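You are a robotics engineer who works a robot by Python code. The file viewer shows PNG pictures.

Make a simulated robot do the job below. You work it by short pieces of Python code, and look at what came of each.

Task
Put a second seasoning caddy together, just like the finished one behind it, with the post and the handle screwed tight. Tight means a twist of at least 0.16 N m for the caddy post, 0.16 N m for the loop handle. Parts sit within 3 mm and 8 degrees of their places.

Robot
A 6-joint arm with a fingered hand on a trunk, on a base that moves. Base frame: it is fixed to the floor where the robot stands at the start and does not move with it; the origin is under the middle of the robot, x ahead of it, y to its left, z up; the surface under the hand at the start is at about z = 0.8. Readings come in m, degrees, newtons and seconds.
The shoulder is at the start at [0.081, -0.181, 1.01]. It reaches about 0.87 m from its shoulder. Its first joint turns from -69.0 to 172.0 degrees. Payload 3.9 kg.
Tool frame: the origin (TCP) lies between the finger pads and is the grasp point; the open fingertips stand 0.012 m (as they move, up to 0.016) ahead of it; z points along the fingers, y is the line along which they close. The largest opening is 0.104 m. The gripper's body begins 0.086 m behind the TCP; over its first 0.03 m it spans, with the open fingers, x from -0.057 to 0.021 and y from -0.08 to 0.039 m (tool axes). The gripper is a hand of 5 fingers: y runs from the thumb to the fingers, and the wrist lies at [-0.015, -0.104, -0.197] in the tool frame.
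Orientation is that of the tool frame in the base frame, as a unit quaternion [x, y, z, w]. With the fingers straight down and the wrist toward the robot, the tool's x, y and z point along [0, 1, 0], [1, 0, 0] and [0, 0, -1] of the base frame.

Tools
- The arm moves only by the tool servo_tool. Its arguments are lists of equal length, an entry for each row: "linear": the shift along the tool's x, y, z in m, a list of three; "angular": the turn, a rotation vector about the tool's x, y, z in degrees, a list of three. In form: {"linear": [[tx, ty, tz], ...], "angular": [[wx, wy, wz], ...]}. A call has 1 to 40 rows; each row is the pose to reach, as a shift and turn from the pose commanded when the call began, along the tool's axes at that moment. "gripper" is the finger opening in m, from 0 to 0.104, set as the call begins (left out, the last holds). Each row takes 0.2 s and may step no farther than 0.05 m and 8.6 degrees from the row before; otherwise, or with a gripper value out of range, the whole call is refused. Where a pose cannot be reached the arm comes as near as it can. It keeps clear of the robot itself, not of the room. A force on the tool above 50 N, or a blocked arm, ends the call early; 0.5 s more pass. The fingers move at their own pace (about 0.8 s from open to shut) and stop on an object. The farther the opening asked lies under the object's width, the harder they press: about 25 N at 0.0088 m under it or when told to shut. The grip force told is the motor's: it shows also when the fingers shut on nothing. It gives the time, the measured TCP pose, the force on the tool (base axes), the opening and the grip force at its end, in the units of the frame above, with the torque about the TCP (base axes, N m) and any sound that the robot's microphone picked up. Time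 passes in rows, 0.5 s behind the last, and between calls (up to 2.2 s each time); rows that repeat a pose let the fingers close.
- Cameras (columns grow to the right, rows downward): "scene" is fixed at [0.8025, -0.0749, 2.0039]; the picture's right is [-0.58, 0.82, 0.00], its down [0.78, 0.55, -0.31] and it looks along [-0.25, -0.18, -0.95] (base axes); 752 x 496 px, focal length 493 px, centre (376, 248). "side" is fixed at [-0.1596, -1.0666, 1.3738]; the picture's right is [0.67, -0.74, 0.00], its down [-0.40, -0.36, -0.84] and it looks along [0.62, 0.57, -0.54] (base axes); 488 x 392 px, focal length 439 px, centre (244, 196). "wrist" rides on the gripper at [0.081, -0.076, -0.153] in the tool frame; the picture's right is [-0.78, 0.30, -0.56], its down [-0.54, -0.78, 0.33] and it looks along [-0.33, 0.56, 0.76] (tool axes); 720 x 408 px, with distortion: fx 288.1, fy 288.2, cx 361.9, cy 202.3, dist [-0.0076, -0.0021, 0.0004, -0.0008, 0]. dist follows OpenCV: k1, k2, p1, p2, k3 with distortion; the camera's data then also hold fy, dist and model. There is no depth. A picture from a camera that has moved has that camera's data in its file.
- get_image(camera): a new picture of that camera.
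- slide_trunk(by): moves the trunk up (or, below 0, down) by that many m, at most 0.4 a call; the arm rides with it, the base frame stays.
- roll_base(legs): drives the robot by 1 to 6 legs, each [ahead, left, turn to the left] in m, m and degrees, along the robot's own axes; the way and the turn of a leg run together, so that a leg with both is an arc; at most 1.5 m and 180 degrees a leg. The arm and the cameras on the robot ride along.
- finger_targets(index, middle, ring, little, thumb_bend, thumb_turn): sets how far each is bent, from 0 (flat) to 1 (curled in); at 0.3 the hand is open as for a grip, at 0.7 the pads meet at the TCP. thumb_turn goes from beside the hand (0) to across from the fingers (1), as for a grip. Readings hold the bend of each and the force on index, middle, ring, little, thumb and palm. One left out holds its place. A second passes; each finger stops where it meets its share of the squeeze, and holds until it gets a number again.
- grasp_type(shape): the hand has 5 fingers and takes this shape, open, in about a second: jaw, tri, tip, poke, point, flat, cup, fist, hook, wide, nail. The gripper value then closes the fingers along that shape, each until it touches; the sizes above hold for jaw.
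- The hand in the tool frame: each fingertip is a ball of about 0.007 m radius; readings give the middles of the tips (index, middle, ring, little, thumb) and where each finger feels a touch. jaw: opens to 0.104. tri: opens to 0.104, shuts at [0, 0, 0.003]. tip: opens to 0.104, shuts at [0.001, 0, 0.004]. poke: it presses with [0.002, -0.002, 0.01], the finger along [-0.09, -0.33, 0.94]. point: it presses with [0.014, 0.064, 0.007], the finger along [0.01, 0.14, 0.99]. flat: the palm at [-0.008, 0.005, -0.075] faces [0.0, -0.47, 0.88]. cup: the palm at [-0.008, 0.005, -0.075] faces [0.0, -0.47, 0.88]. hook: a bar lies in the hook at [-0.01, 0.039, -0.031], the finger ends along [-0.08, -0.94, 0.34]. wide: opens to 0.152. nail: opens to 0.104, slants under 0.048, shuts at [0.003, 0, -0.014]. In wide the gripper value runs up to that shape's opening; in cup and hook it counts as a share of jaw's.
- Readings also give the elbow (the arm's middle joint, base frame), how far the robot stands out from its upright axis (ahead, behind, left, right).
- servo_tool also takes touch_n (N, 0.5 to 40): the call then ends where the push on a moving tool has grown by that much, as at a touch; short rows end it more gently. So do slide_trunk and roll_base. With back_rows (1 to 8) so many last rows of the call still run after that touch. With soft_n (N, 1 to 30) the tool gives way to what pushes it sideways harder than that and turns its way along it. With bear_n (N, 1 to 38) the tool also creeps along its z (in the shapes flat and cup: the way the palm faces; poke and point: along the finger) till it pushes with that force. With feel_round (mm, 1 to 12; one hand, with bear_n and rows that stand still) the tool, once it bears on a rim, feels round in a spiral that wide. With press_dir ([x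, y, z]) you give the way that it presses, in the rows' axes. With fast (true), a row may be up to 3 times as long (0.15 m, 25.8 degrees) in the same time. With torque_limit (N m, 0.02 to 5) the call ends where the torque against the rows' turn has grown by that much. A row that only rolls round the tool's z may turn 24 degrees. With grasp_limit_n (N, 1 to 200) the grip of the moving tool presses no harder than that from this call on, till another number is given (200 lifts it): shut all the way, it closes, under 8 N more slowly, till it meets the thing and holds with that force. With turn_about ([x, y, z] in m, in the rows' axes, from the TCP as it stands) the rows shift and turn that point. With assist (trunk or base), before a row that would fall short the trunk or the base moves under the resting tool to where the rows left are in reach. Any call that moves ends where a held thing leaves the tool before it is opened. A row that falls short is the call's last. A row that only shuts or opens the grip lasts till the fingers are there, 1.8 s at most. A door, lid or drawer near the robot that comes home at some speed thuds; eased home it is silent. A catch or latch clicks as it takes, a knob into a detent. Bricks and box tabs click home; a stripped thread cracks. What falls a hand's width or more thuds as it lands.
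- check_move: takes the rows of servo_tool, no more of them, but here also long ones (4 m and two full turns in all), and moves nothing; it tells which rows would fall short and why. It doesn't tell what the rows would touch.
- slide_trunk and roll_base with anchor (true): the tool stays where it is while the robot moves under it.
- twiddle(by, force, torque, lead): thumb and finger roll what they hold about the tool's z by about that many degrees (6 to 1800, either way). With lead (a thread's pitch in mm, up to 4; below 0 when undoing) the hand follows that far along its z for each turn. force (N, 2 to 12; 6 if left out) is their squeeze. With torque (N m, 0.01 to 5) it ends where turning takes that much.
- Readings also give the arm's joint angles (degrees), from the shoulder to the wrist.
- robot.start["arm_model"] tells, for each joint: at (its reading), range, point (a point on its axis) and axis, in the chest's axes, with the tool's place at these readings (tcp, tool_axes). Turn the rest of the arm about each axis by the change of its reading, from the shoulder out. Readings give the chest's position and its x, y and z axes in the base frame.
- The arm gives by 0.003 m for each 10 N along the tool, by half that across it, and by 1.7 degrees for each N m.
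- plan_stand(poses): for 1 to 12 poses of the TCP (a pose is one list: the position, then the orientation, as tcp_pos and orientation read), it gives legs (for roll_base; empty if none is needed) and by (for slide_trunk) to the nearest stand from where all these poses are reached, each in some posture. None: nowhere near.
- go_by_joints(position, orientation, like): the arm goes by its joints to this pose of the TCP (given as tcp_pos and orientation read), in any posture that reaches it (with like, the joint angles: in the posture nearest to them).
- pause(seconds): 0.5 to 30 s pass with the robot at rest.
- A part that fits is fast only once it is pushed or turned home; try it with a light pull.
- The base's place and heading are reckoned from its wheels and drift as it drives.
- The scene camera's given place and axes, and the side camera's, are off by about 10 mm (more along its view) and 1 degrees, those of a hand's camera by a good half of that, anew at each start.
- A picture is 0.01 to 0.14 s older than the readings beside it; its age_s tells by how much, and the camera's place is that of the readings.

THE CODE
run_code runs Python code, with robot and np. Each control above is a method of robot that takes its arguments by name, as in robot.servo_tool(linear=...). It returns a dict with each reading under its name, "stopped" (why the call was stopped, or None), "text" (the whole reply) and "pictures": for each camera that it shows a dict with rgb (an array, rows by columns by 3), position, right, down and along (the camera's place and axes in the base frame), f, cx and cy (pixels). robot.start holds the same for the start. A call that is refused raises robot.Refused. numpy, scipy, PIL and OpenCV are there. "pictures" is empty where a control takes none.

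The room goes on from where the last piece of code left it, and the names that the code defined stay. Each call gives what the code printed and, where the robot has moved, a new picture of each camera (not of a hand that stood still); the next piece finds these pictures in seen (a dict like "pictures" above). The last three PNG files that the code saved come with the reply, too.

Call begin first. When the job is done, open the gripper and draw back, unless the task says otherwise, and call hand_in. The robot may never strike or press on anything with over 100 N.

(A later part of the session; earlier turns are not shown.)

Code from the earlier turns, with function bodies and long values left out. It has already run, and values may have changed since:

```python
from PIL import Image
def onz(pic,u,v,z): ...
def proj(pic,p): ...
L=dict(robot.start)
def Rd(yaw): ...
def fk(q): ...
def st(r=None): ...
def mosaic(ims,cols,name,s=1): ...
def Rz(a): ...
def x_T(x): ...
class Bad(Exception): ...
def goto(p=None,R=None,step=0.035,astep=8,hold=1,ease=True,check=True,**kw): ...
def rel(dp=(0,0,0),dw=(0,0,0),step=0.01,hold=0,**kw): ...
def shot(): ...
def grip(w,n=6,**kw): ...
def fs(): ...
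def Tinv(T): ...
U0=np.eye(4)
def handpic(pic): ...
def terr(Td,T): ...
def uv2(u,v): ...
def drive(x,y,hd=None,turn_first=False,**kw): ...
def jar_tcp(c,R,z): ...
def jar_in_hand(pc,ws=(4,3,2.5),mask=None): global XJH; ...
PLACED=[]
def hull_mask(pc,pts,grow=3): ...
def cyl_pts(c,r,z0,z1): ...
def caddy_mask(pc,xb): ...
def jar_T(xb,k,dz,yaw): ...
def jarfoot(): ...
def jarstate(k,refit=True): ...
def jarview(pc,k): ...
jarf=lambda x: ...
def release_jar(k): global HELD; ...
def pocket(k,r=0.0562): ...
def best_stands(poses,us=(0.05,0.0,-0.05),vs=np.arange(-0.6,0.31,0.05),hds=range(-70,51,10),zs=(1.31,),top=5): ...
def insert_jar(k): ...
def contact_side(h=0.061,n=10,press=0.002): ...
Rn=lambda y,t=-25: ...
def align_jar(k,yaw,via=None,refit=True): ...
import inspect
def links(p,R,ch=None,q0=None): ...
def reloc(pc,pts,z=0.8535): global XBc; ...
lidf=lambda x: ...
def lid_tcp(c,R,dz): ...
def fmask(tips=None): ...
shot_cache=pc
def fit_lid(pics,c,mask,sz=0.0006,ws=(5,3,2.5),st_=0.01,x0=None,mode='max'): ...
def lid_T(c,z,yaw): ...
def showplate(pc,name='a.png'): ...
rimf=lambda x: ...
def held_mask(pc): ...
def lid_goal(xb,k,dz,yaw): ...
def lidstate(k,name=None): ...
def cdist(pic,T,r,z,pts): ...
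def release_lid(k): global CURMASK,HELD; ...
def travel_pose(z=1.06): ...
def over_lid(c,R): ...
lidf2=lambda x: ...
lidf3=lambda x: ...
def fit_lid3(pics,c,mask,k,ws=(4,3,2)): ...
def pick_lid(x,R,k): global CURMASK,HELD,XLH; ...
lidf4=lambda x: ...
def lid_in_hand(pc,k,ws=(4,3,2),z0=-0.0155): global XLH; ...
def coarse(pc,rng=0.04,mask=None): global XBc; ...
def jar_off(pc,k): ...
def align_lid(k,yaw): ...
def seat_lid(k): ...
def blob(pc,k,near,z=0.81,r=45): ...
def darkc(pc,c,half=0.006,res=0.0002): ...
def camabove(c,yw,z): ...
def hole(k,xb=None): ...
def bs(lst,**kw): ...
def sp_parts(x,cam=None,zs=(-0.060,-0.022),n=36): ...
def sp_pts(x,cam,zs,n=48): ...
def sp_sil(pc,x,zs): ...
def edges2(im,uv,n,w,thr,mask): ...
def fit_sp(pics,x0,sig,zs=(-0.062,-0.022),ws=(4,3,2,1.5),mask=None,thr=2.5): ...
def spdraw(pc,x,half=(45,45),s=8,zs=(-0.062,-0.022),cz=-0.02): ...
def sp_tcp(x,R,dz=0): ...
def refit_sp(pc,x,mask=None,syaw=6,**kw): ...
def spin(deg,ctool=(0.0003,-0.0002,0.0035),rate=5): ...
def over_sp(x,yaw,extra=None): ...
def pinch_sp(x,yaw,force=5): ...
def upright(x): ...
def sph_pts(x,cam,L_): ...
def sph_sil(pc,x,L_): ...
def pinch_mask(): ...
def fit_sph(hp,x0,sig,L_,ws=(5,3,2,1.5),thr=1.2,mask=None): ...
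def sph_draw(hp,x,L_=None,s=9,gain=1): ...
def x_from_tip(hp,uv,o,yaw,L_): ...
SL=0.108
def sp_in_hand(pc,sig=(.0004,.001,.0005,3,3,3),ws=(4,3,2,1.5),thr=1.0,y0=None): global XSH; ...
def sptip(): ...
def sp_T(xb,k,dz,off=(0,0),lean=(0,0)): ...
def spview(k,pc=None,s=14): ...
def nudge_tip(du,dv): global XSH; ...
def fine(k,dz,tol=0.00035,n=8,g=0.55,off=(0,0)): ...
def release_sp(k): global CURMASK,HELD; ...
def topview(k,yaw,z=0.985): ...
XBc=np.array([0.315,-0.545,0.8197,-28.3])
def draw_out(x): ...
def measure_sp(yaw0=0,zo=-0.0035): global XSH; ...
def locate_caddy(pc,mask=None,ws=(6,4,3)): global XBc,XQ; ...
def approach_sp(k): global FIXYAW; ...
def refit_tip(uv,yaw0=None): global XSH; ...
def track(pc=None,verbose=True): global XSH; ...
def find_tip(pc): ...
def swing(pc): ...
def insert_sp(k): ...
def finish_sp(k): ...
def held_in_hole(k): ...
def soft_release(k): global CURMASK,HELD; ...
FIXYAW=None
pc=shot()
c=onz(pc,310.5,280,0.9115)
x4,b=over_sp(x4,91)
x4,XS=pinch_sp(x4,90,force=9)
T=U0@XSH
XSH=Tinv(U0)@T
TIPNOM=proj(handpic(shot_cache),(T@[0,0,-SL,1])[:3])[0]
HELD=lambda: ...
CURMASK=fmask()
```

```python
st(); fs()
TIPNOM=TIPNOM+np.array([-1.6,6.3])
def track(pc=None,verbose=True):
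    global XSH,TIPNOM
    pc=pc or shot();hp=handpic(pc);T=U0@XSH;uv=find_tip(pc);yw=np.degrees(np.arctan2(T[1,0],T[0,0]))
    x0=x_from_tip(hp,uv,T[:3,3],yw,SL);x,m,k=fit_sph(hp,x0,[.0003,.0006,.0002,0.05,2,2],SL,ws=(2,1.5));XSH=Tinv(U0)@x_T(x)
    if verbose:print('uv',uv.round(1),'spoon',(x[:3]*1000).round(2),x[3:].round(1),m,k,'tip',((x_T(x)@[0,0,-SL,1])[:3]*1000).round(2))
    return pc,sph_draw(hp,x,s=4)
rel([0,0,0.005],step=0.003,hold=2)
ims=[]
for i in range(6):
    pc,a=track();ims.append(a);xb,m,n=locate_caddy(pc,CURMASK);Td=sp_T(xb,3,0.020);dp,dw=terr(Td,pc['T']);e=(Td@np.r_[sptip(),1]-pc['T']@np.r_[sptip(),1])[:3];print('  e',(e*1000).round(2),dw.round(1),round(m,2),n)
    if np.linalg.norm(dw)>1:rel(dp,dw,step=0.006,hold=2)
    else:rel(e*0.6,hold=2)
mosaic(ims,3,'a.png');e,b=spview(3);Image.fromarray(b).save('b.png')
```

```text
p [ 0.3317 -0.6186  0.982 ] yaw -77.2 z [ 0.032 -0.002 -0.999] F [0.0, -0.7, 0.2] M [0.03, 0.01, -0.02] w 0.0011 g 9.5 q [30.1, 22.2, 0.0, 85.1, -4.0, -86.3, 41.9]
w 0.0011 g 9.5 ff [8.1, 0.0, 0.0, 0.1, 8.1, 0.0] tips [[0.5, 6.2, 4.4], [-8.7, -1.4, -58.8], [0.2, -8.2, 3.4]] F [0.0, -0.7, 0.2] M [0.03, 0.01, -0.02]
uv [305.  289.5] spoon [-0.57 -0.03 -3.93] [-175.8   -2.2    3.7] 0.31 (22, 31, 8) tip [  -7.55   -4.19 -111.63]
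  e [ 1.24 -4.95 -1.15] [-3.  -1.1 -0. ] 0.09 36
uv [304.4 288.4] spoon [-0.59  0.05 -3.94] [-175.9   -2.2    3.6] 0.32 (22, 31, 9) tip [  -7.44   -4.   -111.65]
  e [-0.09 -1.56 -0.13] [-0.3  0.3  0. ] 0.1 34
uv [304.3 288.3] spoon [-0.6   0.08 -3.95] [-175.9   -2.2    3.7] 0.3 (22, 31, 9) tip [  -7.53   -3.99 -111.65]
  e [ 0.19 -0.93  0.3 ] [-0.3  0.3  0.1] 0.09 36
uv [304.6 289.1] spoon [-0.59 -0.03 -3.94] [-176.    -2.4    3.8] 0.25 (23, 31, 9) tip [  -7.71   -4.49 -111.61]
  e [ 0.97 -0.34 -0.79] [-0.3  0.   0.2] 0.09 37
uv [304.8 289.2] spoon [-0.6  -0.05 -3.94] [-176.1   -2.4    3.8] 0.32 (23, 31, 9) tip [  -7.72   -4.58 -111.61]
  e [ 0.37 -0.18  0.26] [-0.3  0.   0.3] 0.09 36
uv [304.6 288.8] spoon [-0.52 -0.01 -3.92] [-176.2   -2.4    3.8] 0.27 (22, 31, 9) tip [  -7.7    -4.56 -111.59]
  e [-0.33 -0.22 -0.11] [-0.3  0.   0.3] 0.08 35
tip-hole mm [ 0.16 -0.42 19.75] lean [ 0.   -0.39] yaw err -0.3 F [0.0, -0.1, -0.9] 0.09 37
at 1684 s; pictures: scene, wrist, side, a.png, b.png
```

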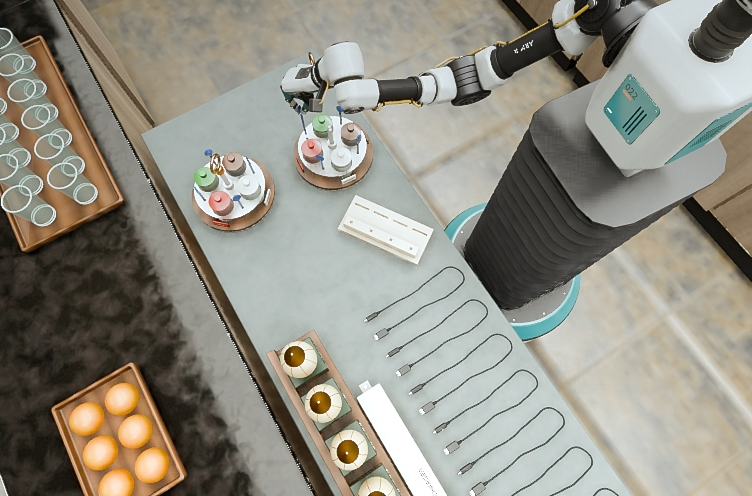

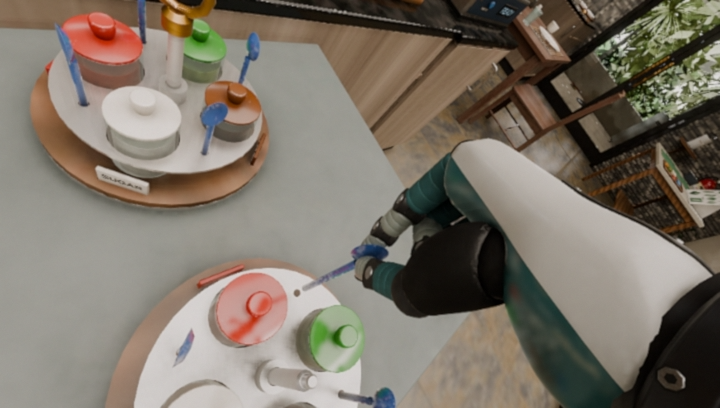

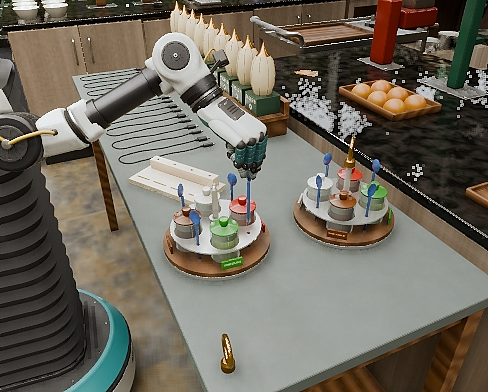

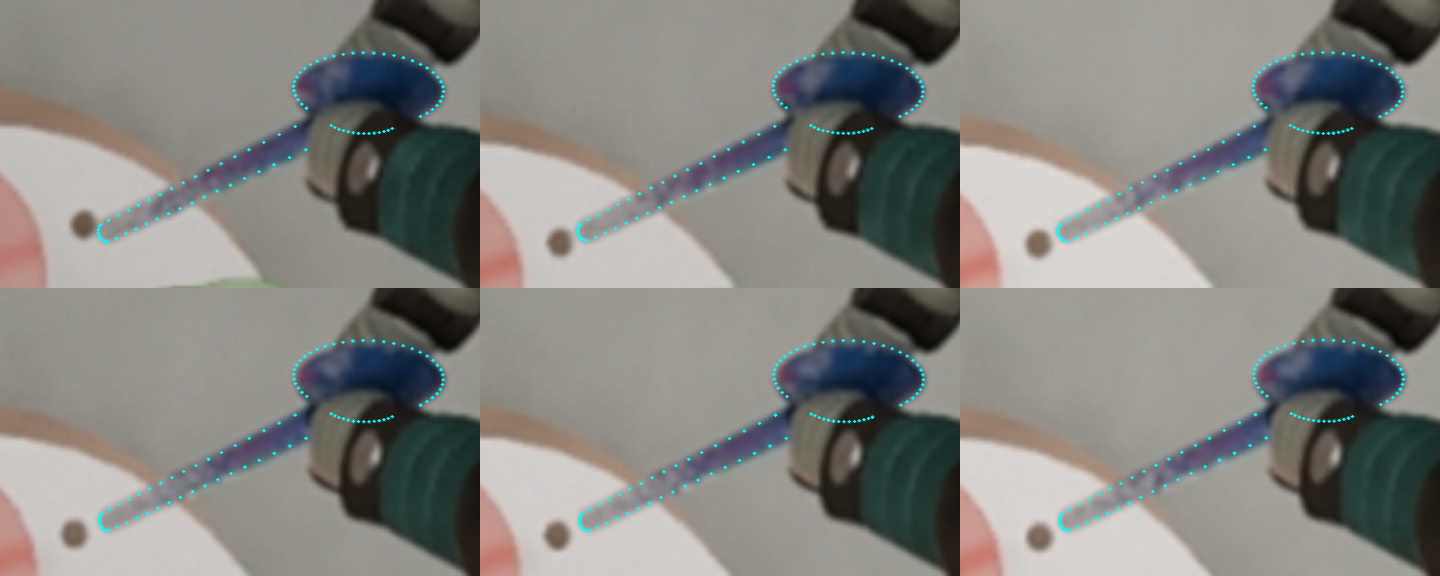

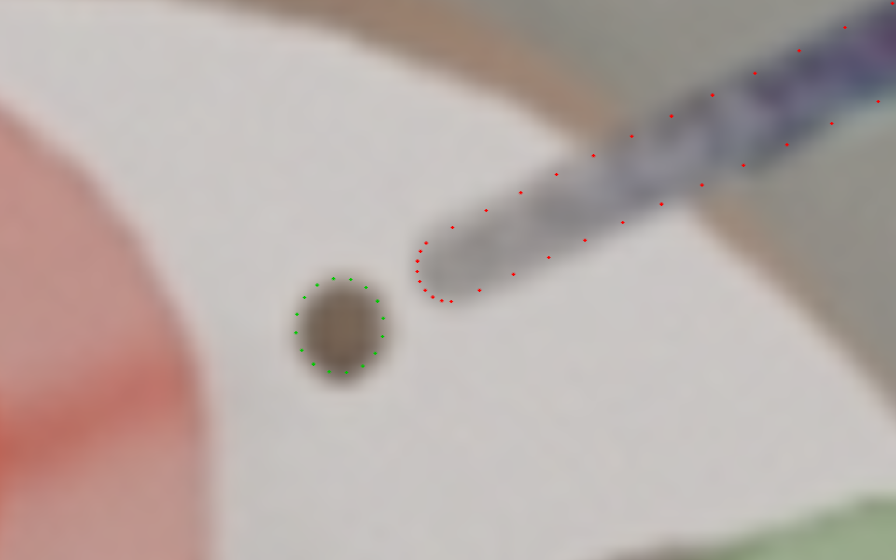

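```python
_lc=locate_caddy
def locate_caddy(pc,mask=None,ws=(6,4,3)):
    try:return _lc(pc,mask,ws)
    except Bad as ex:
        if FIXYAW is None:raise
        print('  (plate fit weak, last pose kept)');return XBc.copy(),9,0
rel([0,0,-0.016],step=0.003,hold=1,touch_n=1.2)
ok=fine(3,0.003,tol=0.00048);e,a=spview(3);Image.fromarray(a).save('a.png');fs()
```

```text
e [ 0.35  0.93 -0.7 ]
  e [ 0.26  0.13 -0.5 ]
tip-hole mm [-0.26 -0.13  3.47] lean [-0.05 -0.41] yaw err -0.3 F [-0.7, 0.2, 0.2] 0.06 33
w 0.001 g 8.7 ff [8.0, 0.0, 0.1, 0.1, 8.0, 0.1] tips [[0.5, 6.2, 4.4], [-8.7, -1.4, -58.8], [0.4, -7.9, 2.6]] F [-0.7, 0.2, 0.2] M [0.03, 0.0, -0.02]
at 1686 s; pictures: scene, wrist, side, a.png
```

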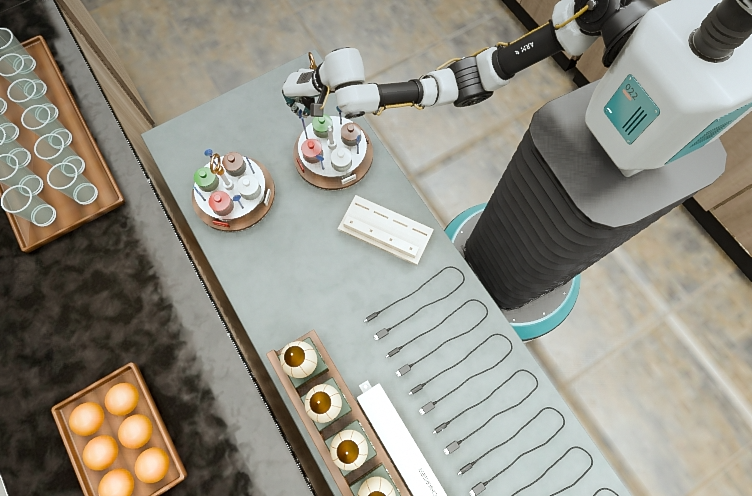

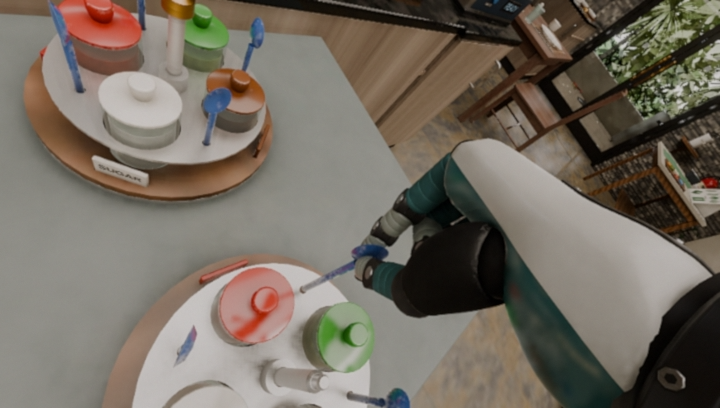

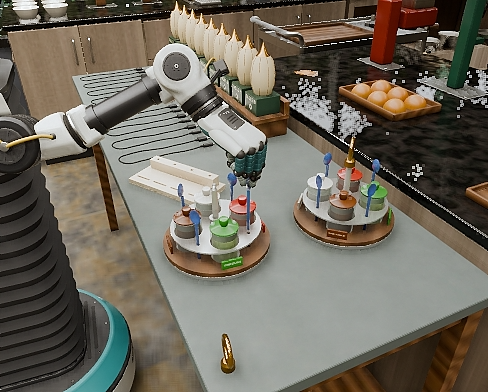

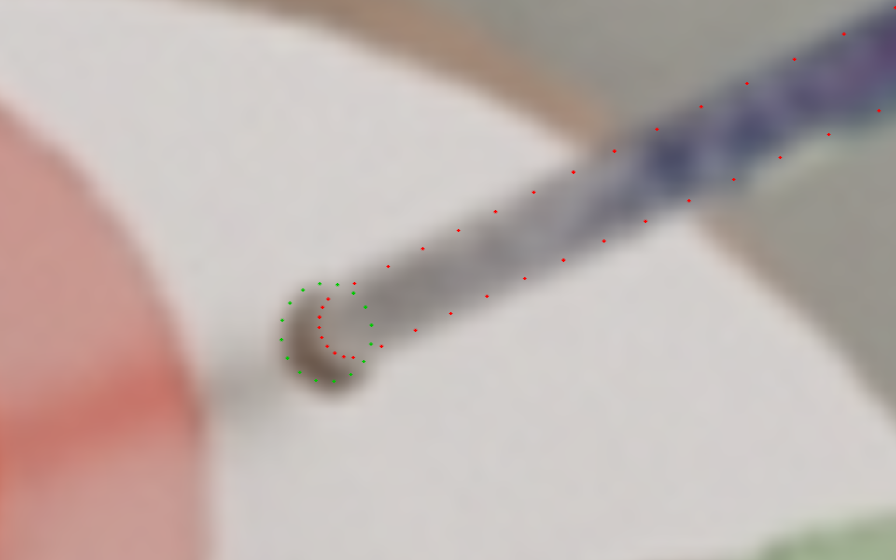

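```python
e=finish_sp(3)
```

```text
e [ 0.27  0.14 -0.47]
tip-hole mm [-0.26 -0.14  3.46] lean [-0.05 -0.41] yaw err -0.3 F [-0.7, 0.2, 0.2] 0.07 33
tip-hole mm [-0.27 -0.13 -6.54] lean [-0.02 -0.42] yaw err -0.3 F [0.6, 0.1, 0.2] 0.08 30
  e [-0.03 -0.63 -0.86]
  e [ 0.26 -0.48 -0.79]
tip-hole mm [ -0.14   0.06 -45.67] lean [ 0.03 -0.34] yaw err -0.3 F [0.5, -0.7, 1.0] 0.09 28
w 0.0011 g 8.7 ff [8.0, 0.1, 0.0, 0.1, 8.0, 0.0] tips [[0.5, 6.2, 4.4], [-8.7, -1.4, -58.8], [-0.2, -7.9, 3.5]] F [0.5, -0.7, 1.0] M [-0.01, -0.02, 0.0]
at 1697 s; pictures: scene, wrist, side, a.png, b.png
```

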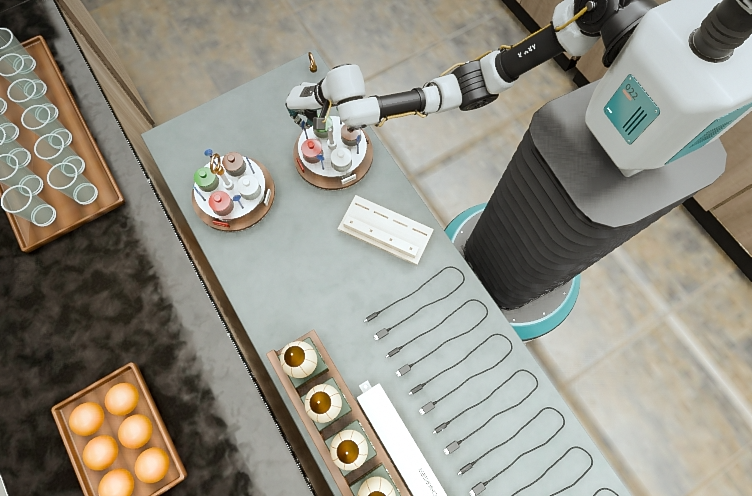

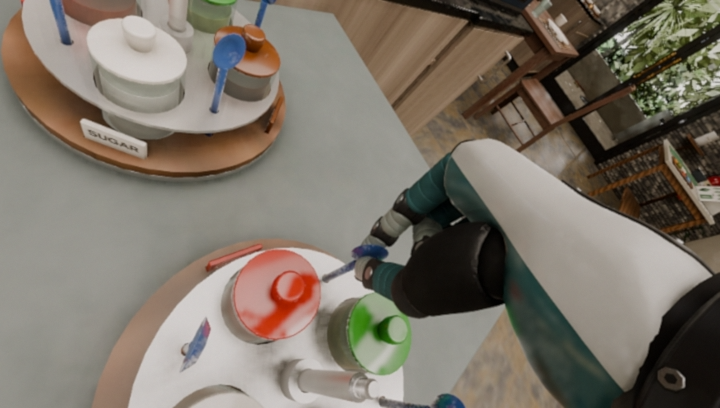

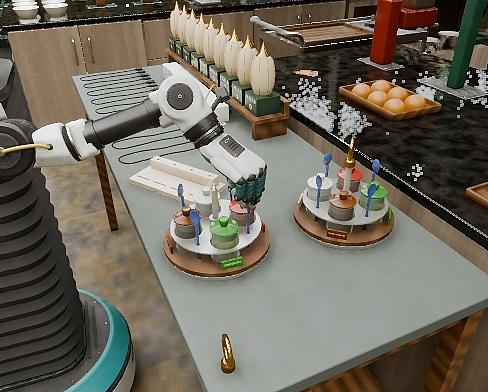

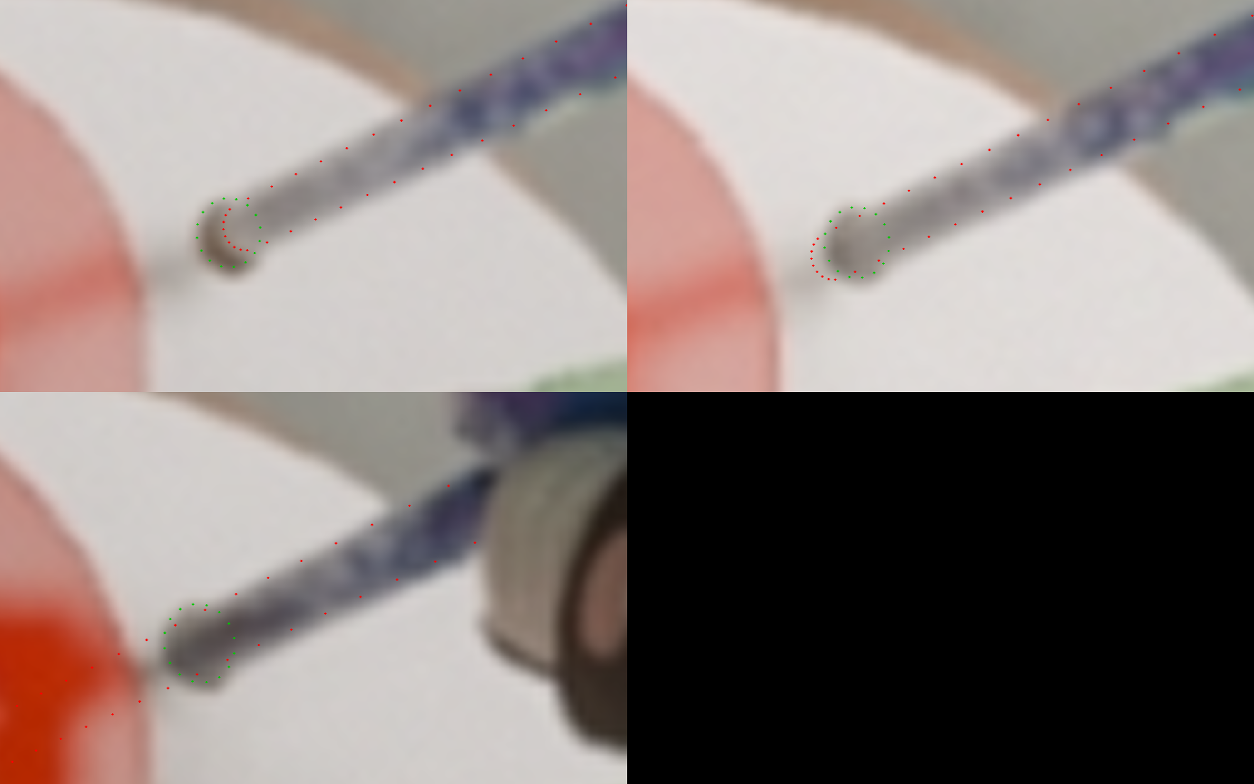

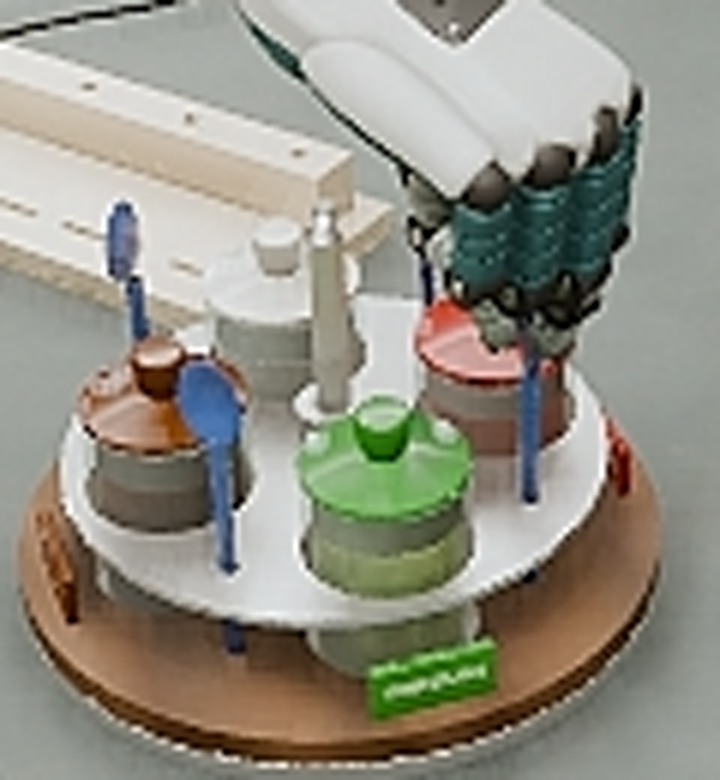

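```python
r=rel([0,0,-0.002],step=0.0005,touch_n=0.7);x,h,a=held_in_hole(3);fs()
a=soft_release(3);PLACED.append(((Rz(315)@[0.071,0,0])[:2],0.005,0.034,0.085));PLACED.append(((Rz(315)@[0.071,0,0])[:2],0.013,0.08,0.116))
b=topview(3,-73,1.0);mosaic([np.hstack([a,b[:480,:480]])],1,'a.png')
```

```text
STOPPED: stopped in row 2: the force on the tool changed by as much as was asked; the commanded pose now lies on the row's line, as far along as the tool got
bowl-hole [-0.49 -0.24] z 0.9163 [469.8  -0.2   0.1] 0.25 65 plate [  0.3104  -0.5499   0.8544 -28.0025]
w 0.0011 g 8.9 ff [8.1, 0.0, 0.1, 0.0, 8.0, 0.1] tips [[0.5, 6.2, 4.4], [-8.7, -1.4, -58.8], [-0.2, -7.9, 3.5]] F [0.4, 0.0, 1.1] M [0.0, 0.03, -0.03]
w 0.0003 g 1.6 ff [1.6, 0.1, 0.0, 0.0, 1.5, 0.0] tips [[0.9, 7.9, 4.6], [-7.5, -3.9, -50.1], [0.2, -9.1, 2.5]] F [-0.4, -0.8, 2.5] M [0.0, 0.0, -0.05]
spoon rel [-0.2  0.4 97.3] yaw err -1.1 [-0.8  1.2] 0.44 140
[  0.3125  -0.5507   0.8199 -27.9525] 0.08687924281515678 31
at 1709 s; pictures: scene, wrist, side, a.png
```

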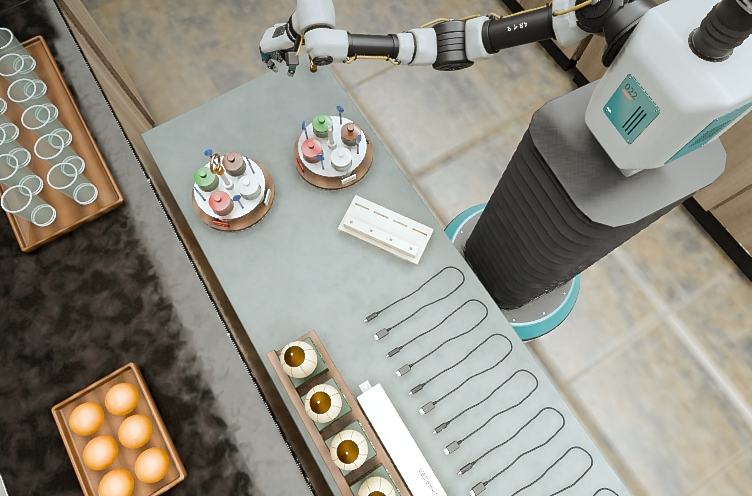

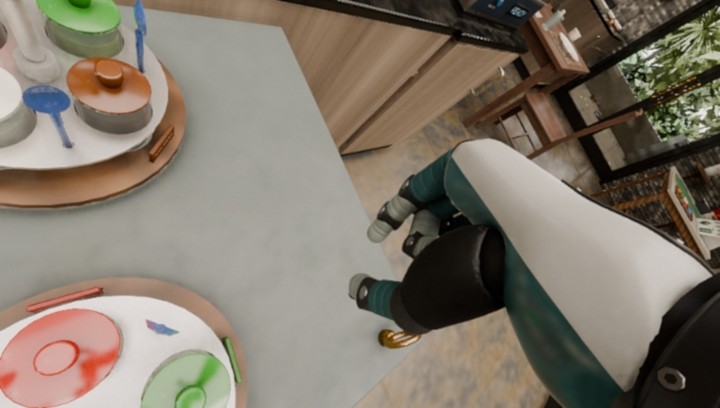

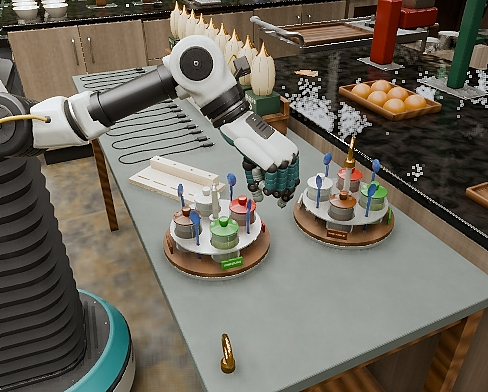

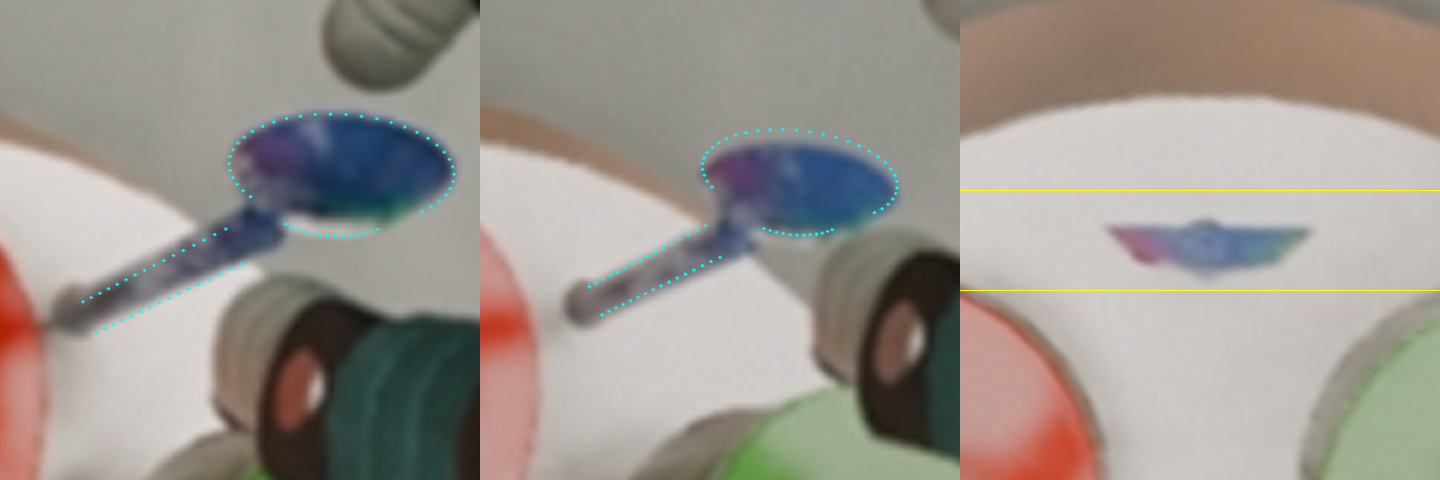

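```python
FIXYAW=None;ims=[]
for k,yw in ((2,-40),(1,-60),(0,-60)):
    h=hole(k);print(k,links(camabove(h[:2],yw,1.0),Rd(yw))[0])
    ims.append(topview(k,yw,1.0))
mosaic(ims,3,'a.png')
```

```text
2 [ 23.  50.   0.  84.  44. -72.   7.]
[  0.3115  -0.5519   0.821  -28.0434] 0.09862750605532467 49
1 [ 12.  42.   0. 107.  21. -86.  39.]
[  0.3109  -0.5506   0.8203 -28.2205] 0.08158308725224639 60
0 [ 35.  26.   0.  81.   8. -82.  24.]
[  0.3118  -0.5505   0.8206 -28.1471] 0.10615790141039377 39
at 1718 s; pictures: scene, wrist, side, a.png
```

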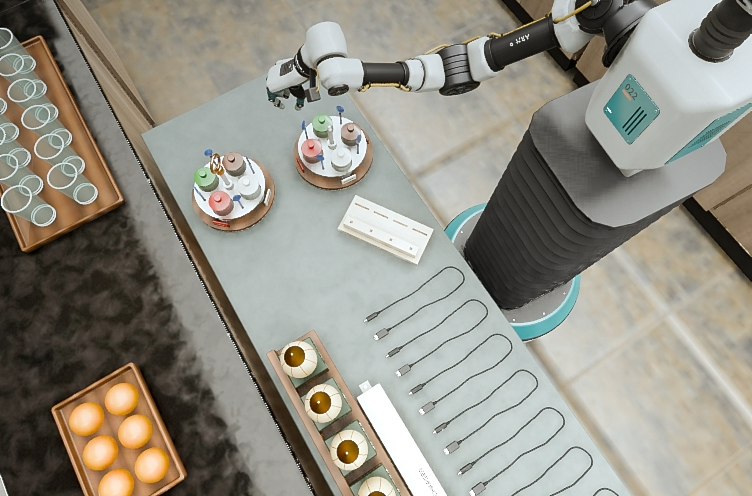

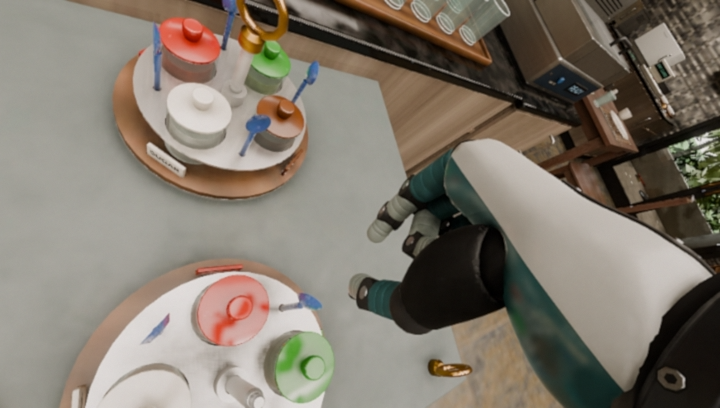

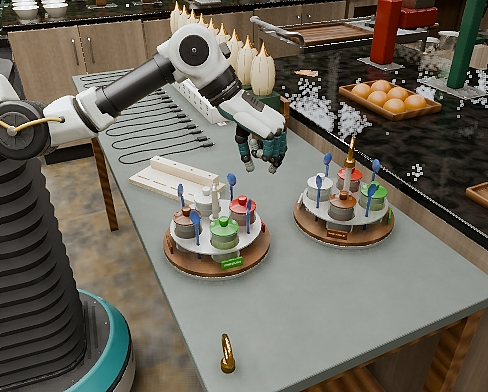

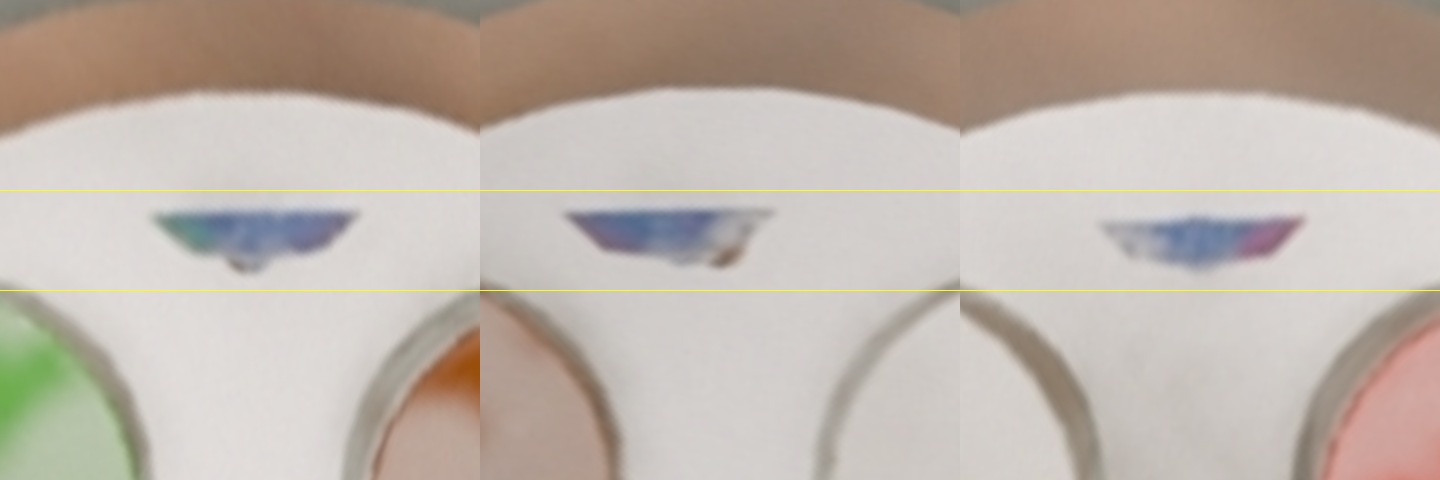

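```python
FIXYAW=-28.15;XBc[3]=FIXYAW
h=hole(1);tn=np.array([np.cos(np.radians(197)),np.sin(np.radians(197))])
x0_=np.r_[h[:2]+0.005*tn,0.9175,-72.5,-np.degrees(0.005*tn[1]/0.1),np.degrees(0.005*tn[0]/0.1)]
R=Rd(-73);print(links(sp_tcp(x0_,R,0),R)[0]);grip(0.026,n=2)
goto(sp_tcp(x0_,R,0.08),R,step=0.02);goto(sp_tcp(x0_,R,0.03),R,step=0.01,touch_n=1.5);pa=shot();goto(sp_tcp(x0_,R,0.0),R,step=0.005,touch_n=1.5);pb=shot()
x,m,n=fit_sp([pa,pb],x0_,[.003,.003,.0005,3,1.5,1.5],mask=fmask(),zs=(-0.056,-0.022));xb,_,_=locate_caddy(pb,CURMASK);h=hole(1)
print(x,m,n,(x[:2]-h[:2])*1000,(sp_tcp(x,R)-pb['T'][:3,3])*1000);mosaic([spdraw(p,x,(45,45),6) for p in(pa,pb)],2,'a.png');fs()
```

```text
[  8.  13.   0. 109. -13. -89.  42.]
[  0.2862  -0.4839   0.917  -70.7363   0.3292  -2.296 ] 0.36 137 [-4.8103 -1.9314] [-0.4773 -0.3313 -1.6288]
w 0.0237 g 0.1 ff [0.0, 0.0, 0.0, 0.1, 0.0, 0.1] tips [[0.4, 19.3, 3.5], [-7.9, -2.7, -48.4], [0.5, -20.0, 2.8]] F [0.3, 0.6, 1.0] M [0.01, -0.01, 0.04]
at 1727 s; pictures: scene, wrist, side, a.png
```

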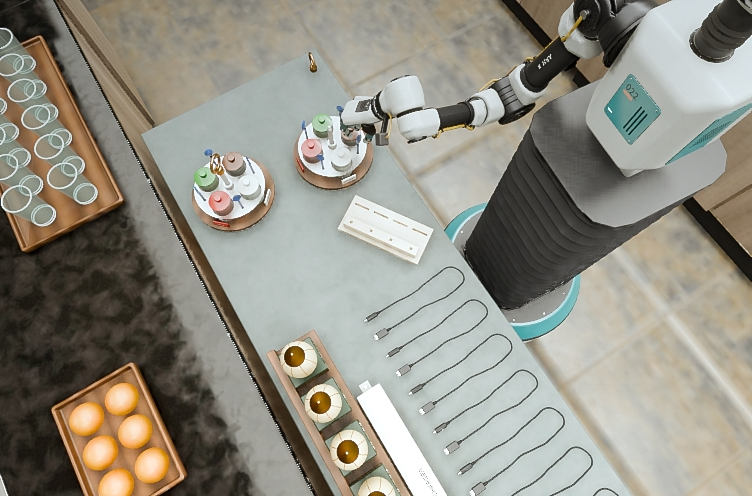

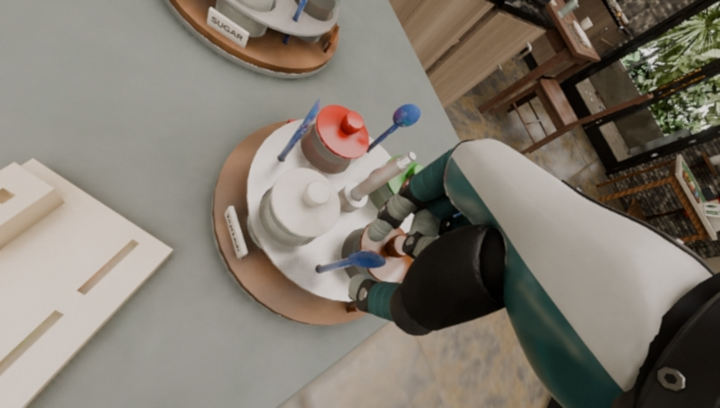

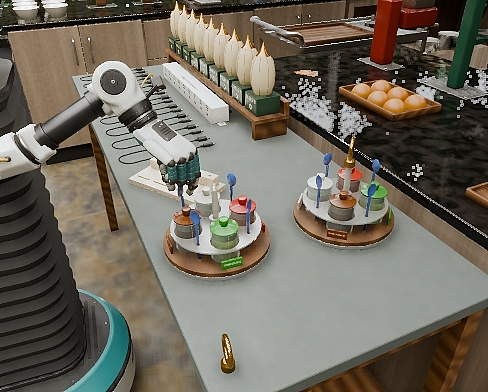

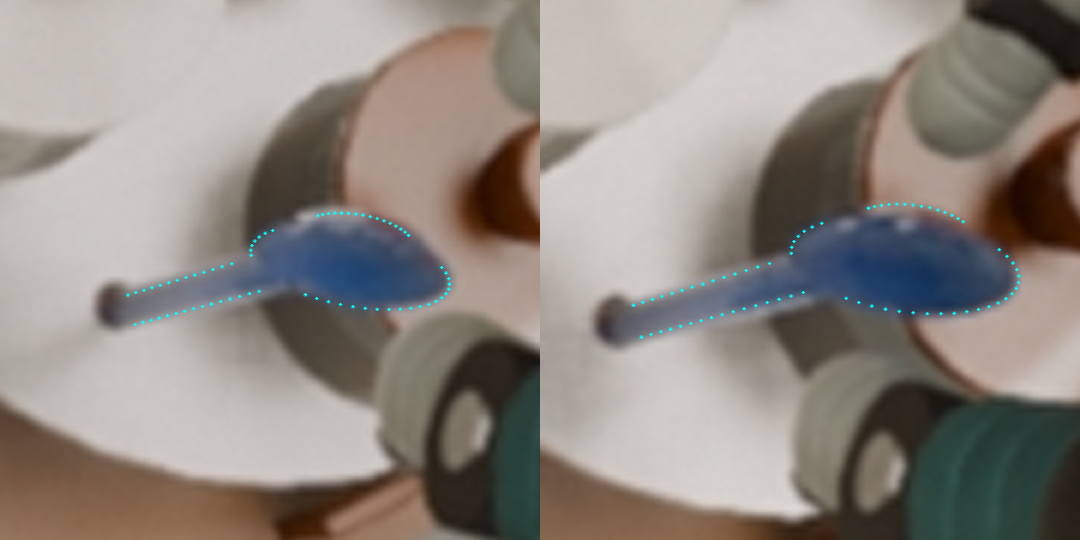

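```python
import inspect
st()
print(x,h)
```

```text
p [ 0.2864 -0.4825  0.9215] yaw -73.0 z [-0.001 -0.004 -1.   ] F [0.3, 0.6, 1.0] M [0.01, -0.01, 0.04] w 0.0237 g 0.1 q [7.8, 11.9, 0.0, 109.4, -14.0, -89.8, 42.0]
[  0.2862  -0.4839   0.917  -70.7363   0.3292  -2.296 ] [ 0.291  -0.482   0.8197]
at 1727 s; pictures: none, as the robot has not moved
```

```python
rel([0,-0.0005,-0.0012],step=0.001,hold=1);st()
grip(0.014,n=4);grip(0.0,n=9,grasp_limit_n=4);st();fs()
rel(np.r_[h[:2]-x[:2],0.002],step=0.001,hold=2);st()
x,h,a=held_in_hole(1);Image.fromarray(a).save('a.png')
```

```text
p [ 0.2851 -0.4831  0.9216] yaw -73.0 z [-0.001 -0.004 -1.   ] F [-0.2, -0.3, 0.4] M [0.01, 0.0, 0.01] w 0.0237 g 0.1 q [7.6, 12.0, 0.0, 109.4, -13.9, -89.5, 42.1]
p [ 0.2852 -0.4832  0.9218] yaw -73.0 z [-0.001 -0.004 -1.   ] F [0.2, -0.6, 1.1] M [-0.04, -0.03, -0.01] w 0.0 g 3.8 q [7.6, 12.0, 0.0, 109.4, -13.9, -89.5, 42.1]
w 0.0 g 3.8 ff [5.9, 0.0, 0.0, 0.0, 5.1, 0.0] tips [[1.3, 4.8, 4.4], [-8.0, -3.3, -54.8], [-0.1, -11.0, 3.1]] F [0.2, -0.6, 1.1] M [-0.04, -0.03, -0.01]
p [ 0.29   -0.4809  0.9224] yaw -73.0 z [-0.001 -0.004 -1.   ] F [-0.7, 0.0, -0.5] M [0.0, 0.0, 0.03] w 0.0 g 4.2 q [8.4, 11.0, 0.0, 108.8, -14.8, -89.7, 41.6]
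bowl-hole [-0.25  2.87] z 0.9184 [288.   -2.4   0. ] 0.3 51 plate [  0.3106  -0.5499   0.8541 -28.2   ]
at 1733 s; pictures: scene, wrist, side, a.png
```

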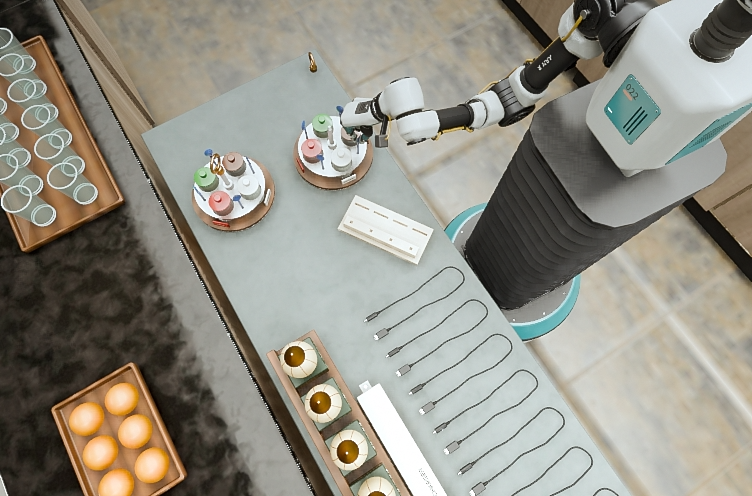

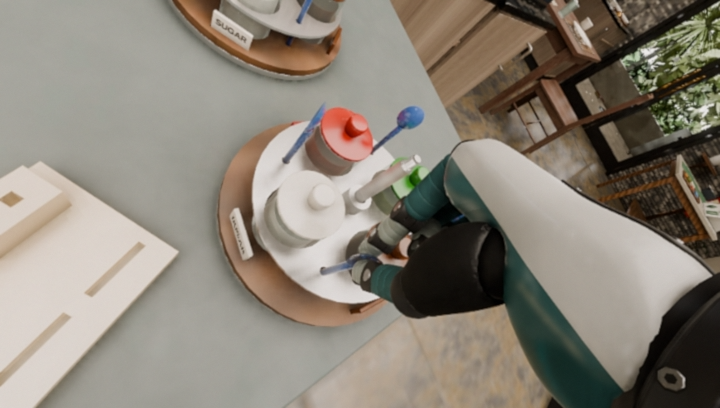

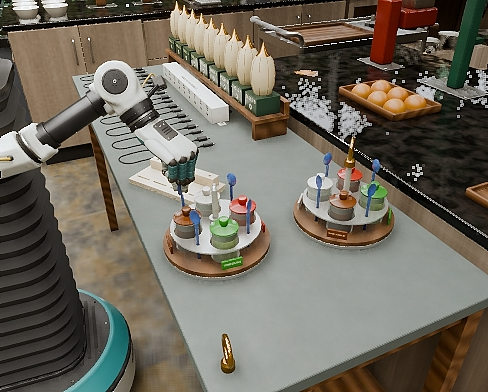

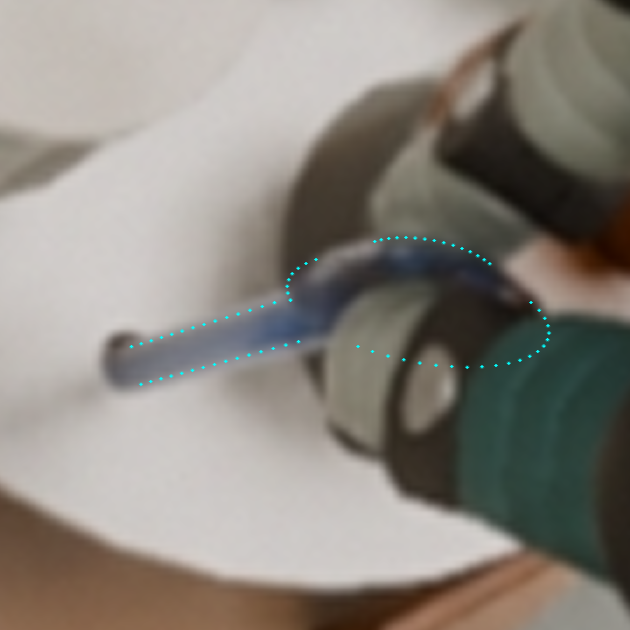

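```python
for i in range(4):
    e=h[:2]-x[:2]
    if np.linalg.norm(e)<0.0006:break
    rel(np.r_[0.6*e,0],step=0.001,hold=2);st()
    x,h,a=held_in_hole(1)
Image.fromarray(a).save('a.png')
```

```text
p [ 0.2904 -0.4844  0.9229] yaw -73.0 z [-0.001 -0.004 -1.   ] F [-0.5, -1.1, 0.4] M [-0.02, 0.02, 0.01] w 0.0 g 4.1 q [8.6, 11.3, 0.0, 108.7, -14.5, -89.7, 41.6]
bowl-hole [-0.19  0.94] z 0.9190 [288.8  -1.4  -0.4] 0.31 53 plate [  0.311   -0.5504   0.8536 -28.2   ]
p [ 0.2904 -0.4845  0.923 ] yaw -73.0 z [-0.001 -0.004 -1.   ] F [-0.3, -0.3, 0.1] M [-0.01, 0.01, 0.0] w 0.0 g 4.4 q [8.6, 11.3, 0.0, 108.7, -14.5, -89.7, 41.6]
bowl-hole [0.09 0.85] z 0.9192 [289.9  -0.9  -0.5] 0.25 53 plate [  0.311   -0.5504   0.8536 -28.2   ]
p [ 0.2892 -0.4858  0.9229] yaw -73.0 z [-0.001 -0.004 -1.   ] F [0.2, -0.5, 0.0] M [0.01, -0.01, -0.01] w 0.0 g 3.9 q [8.6, 11.5, 0.0, 108.5, -14.3, -89.6, 41.8]
bowl-hole [-0.03 -0.39] z 0.9192 [289.6  -0.3  -0.9] 0.25 53 plate [  0.31    -0.5505   0.8545 -28.2   ]
at 1735 s; pictures: scene, wrist, side, a.png
```

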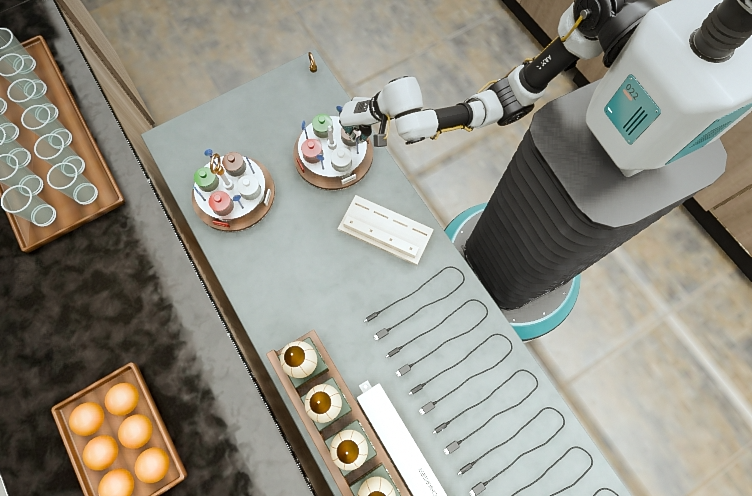

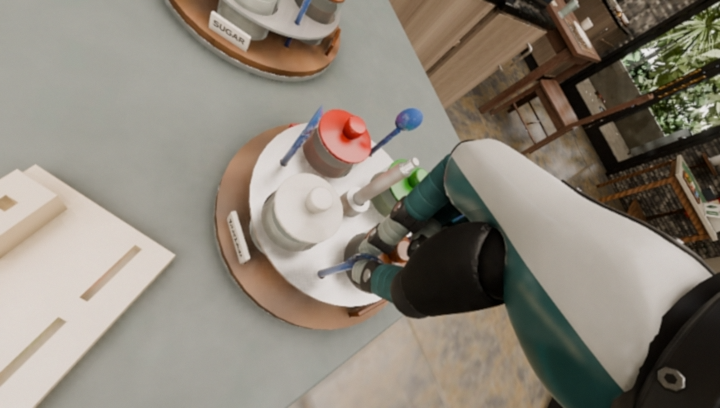

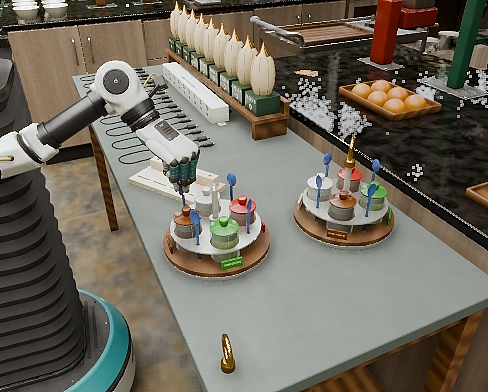

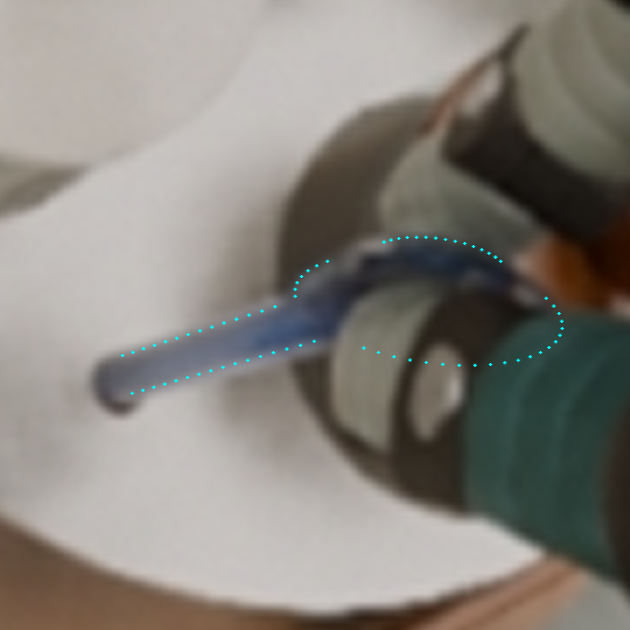

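```python
r=rel([0,0,-0.003],step=0.0005,touch_n=0.7);print(r['stopped']);st()
x,h,a=held_in_hole(1)
b=soft_release(1);Image.fromarray(b).save('a.png');st()
```

```text
STOPPED: stopped in row 6: the force on the tool changed by as much as was asked; the commanded pose now lies on the row's line, as far along as the tool got
stopped in row 6: the force on the tool changed by as much as was asked; the commanded pose now lies on the row's line, as far along as the tool got
p [ 0.2915 -0.4853  0.9213] yaw -73.0 z [-0.001 -0.004 -1.   ] F [0.5, -0.9, 0.7] M [0.0, -0.01, -0.01] w 0.0 g 3.1 q [8.5, 11.3, 0.0, 108.4, -14.5, -89.4, 41.8]
bowl-hole [0.08 0.27] z 0.9181 [289.3  -0.7  -0.9] 0.27 53 plate [  0.3117  -0.5506   0.8542 -28.2   ]
w 0.0 g 1.2 ff [3.0, 0.1, 0.0, 0.0, 2.7, 0.1] tips [[1.3, 4.8, 4.4], [-8.2, -4.0, -51.0], [0.2, -10.7, 3.4]] F [-0.3, -0.8, 0.9] M [0.0, -0.02, 0.02]
spoon rel [-2.2 -1.2 98.2] yaw err 8.9 [ 1.1 -1.7] 0.41 116
p [ 0.2918 -0.4861  0.9919] yaw -73.0 z [-0.001 -0.004 -1.   ] F [0.0, -0.5, 0.0] M [-0.02, -0.01, 0.0] w 0.0228 g 0.1 q [15.0, 13.0, 0.0, 114.9, -12.8, -101.6, 38.1]
at 1745 s; pictures: scene, wrist, side, a.png
```

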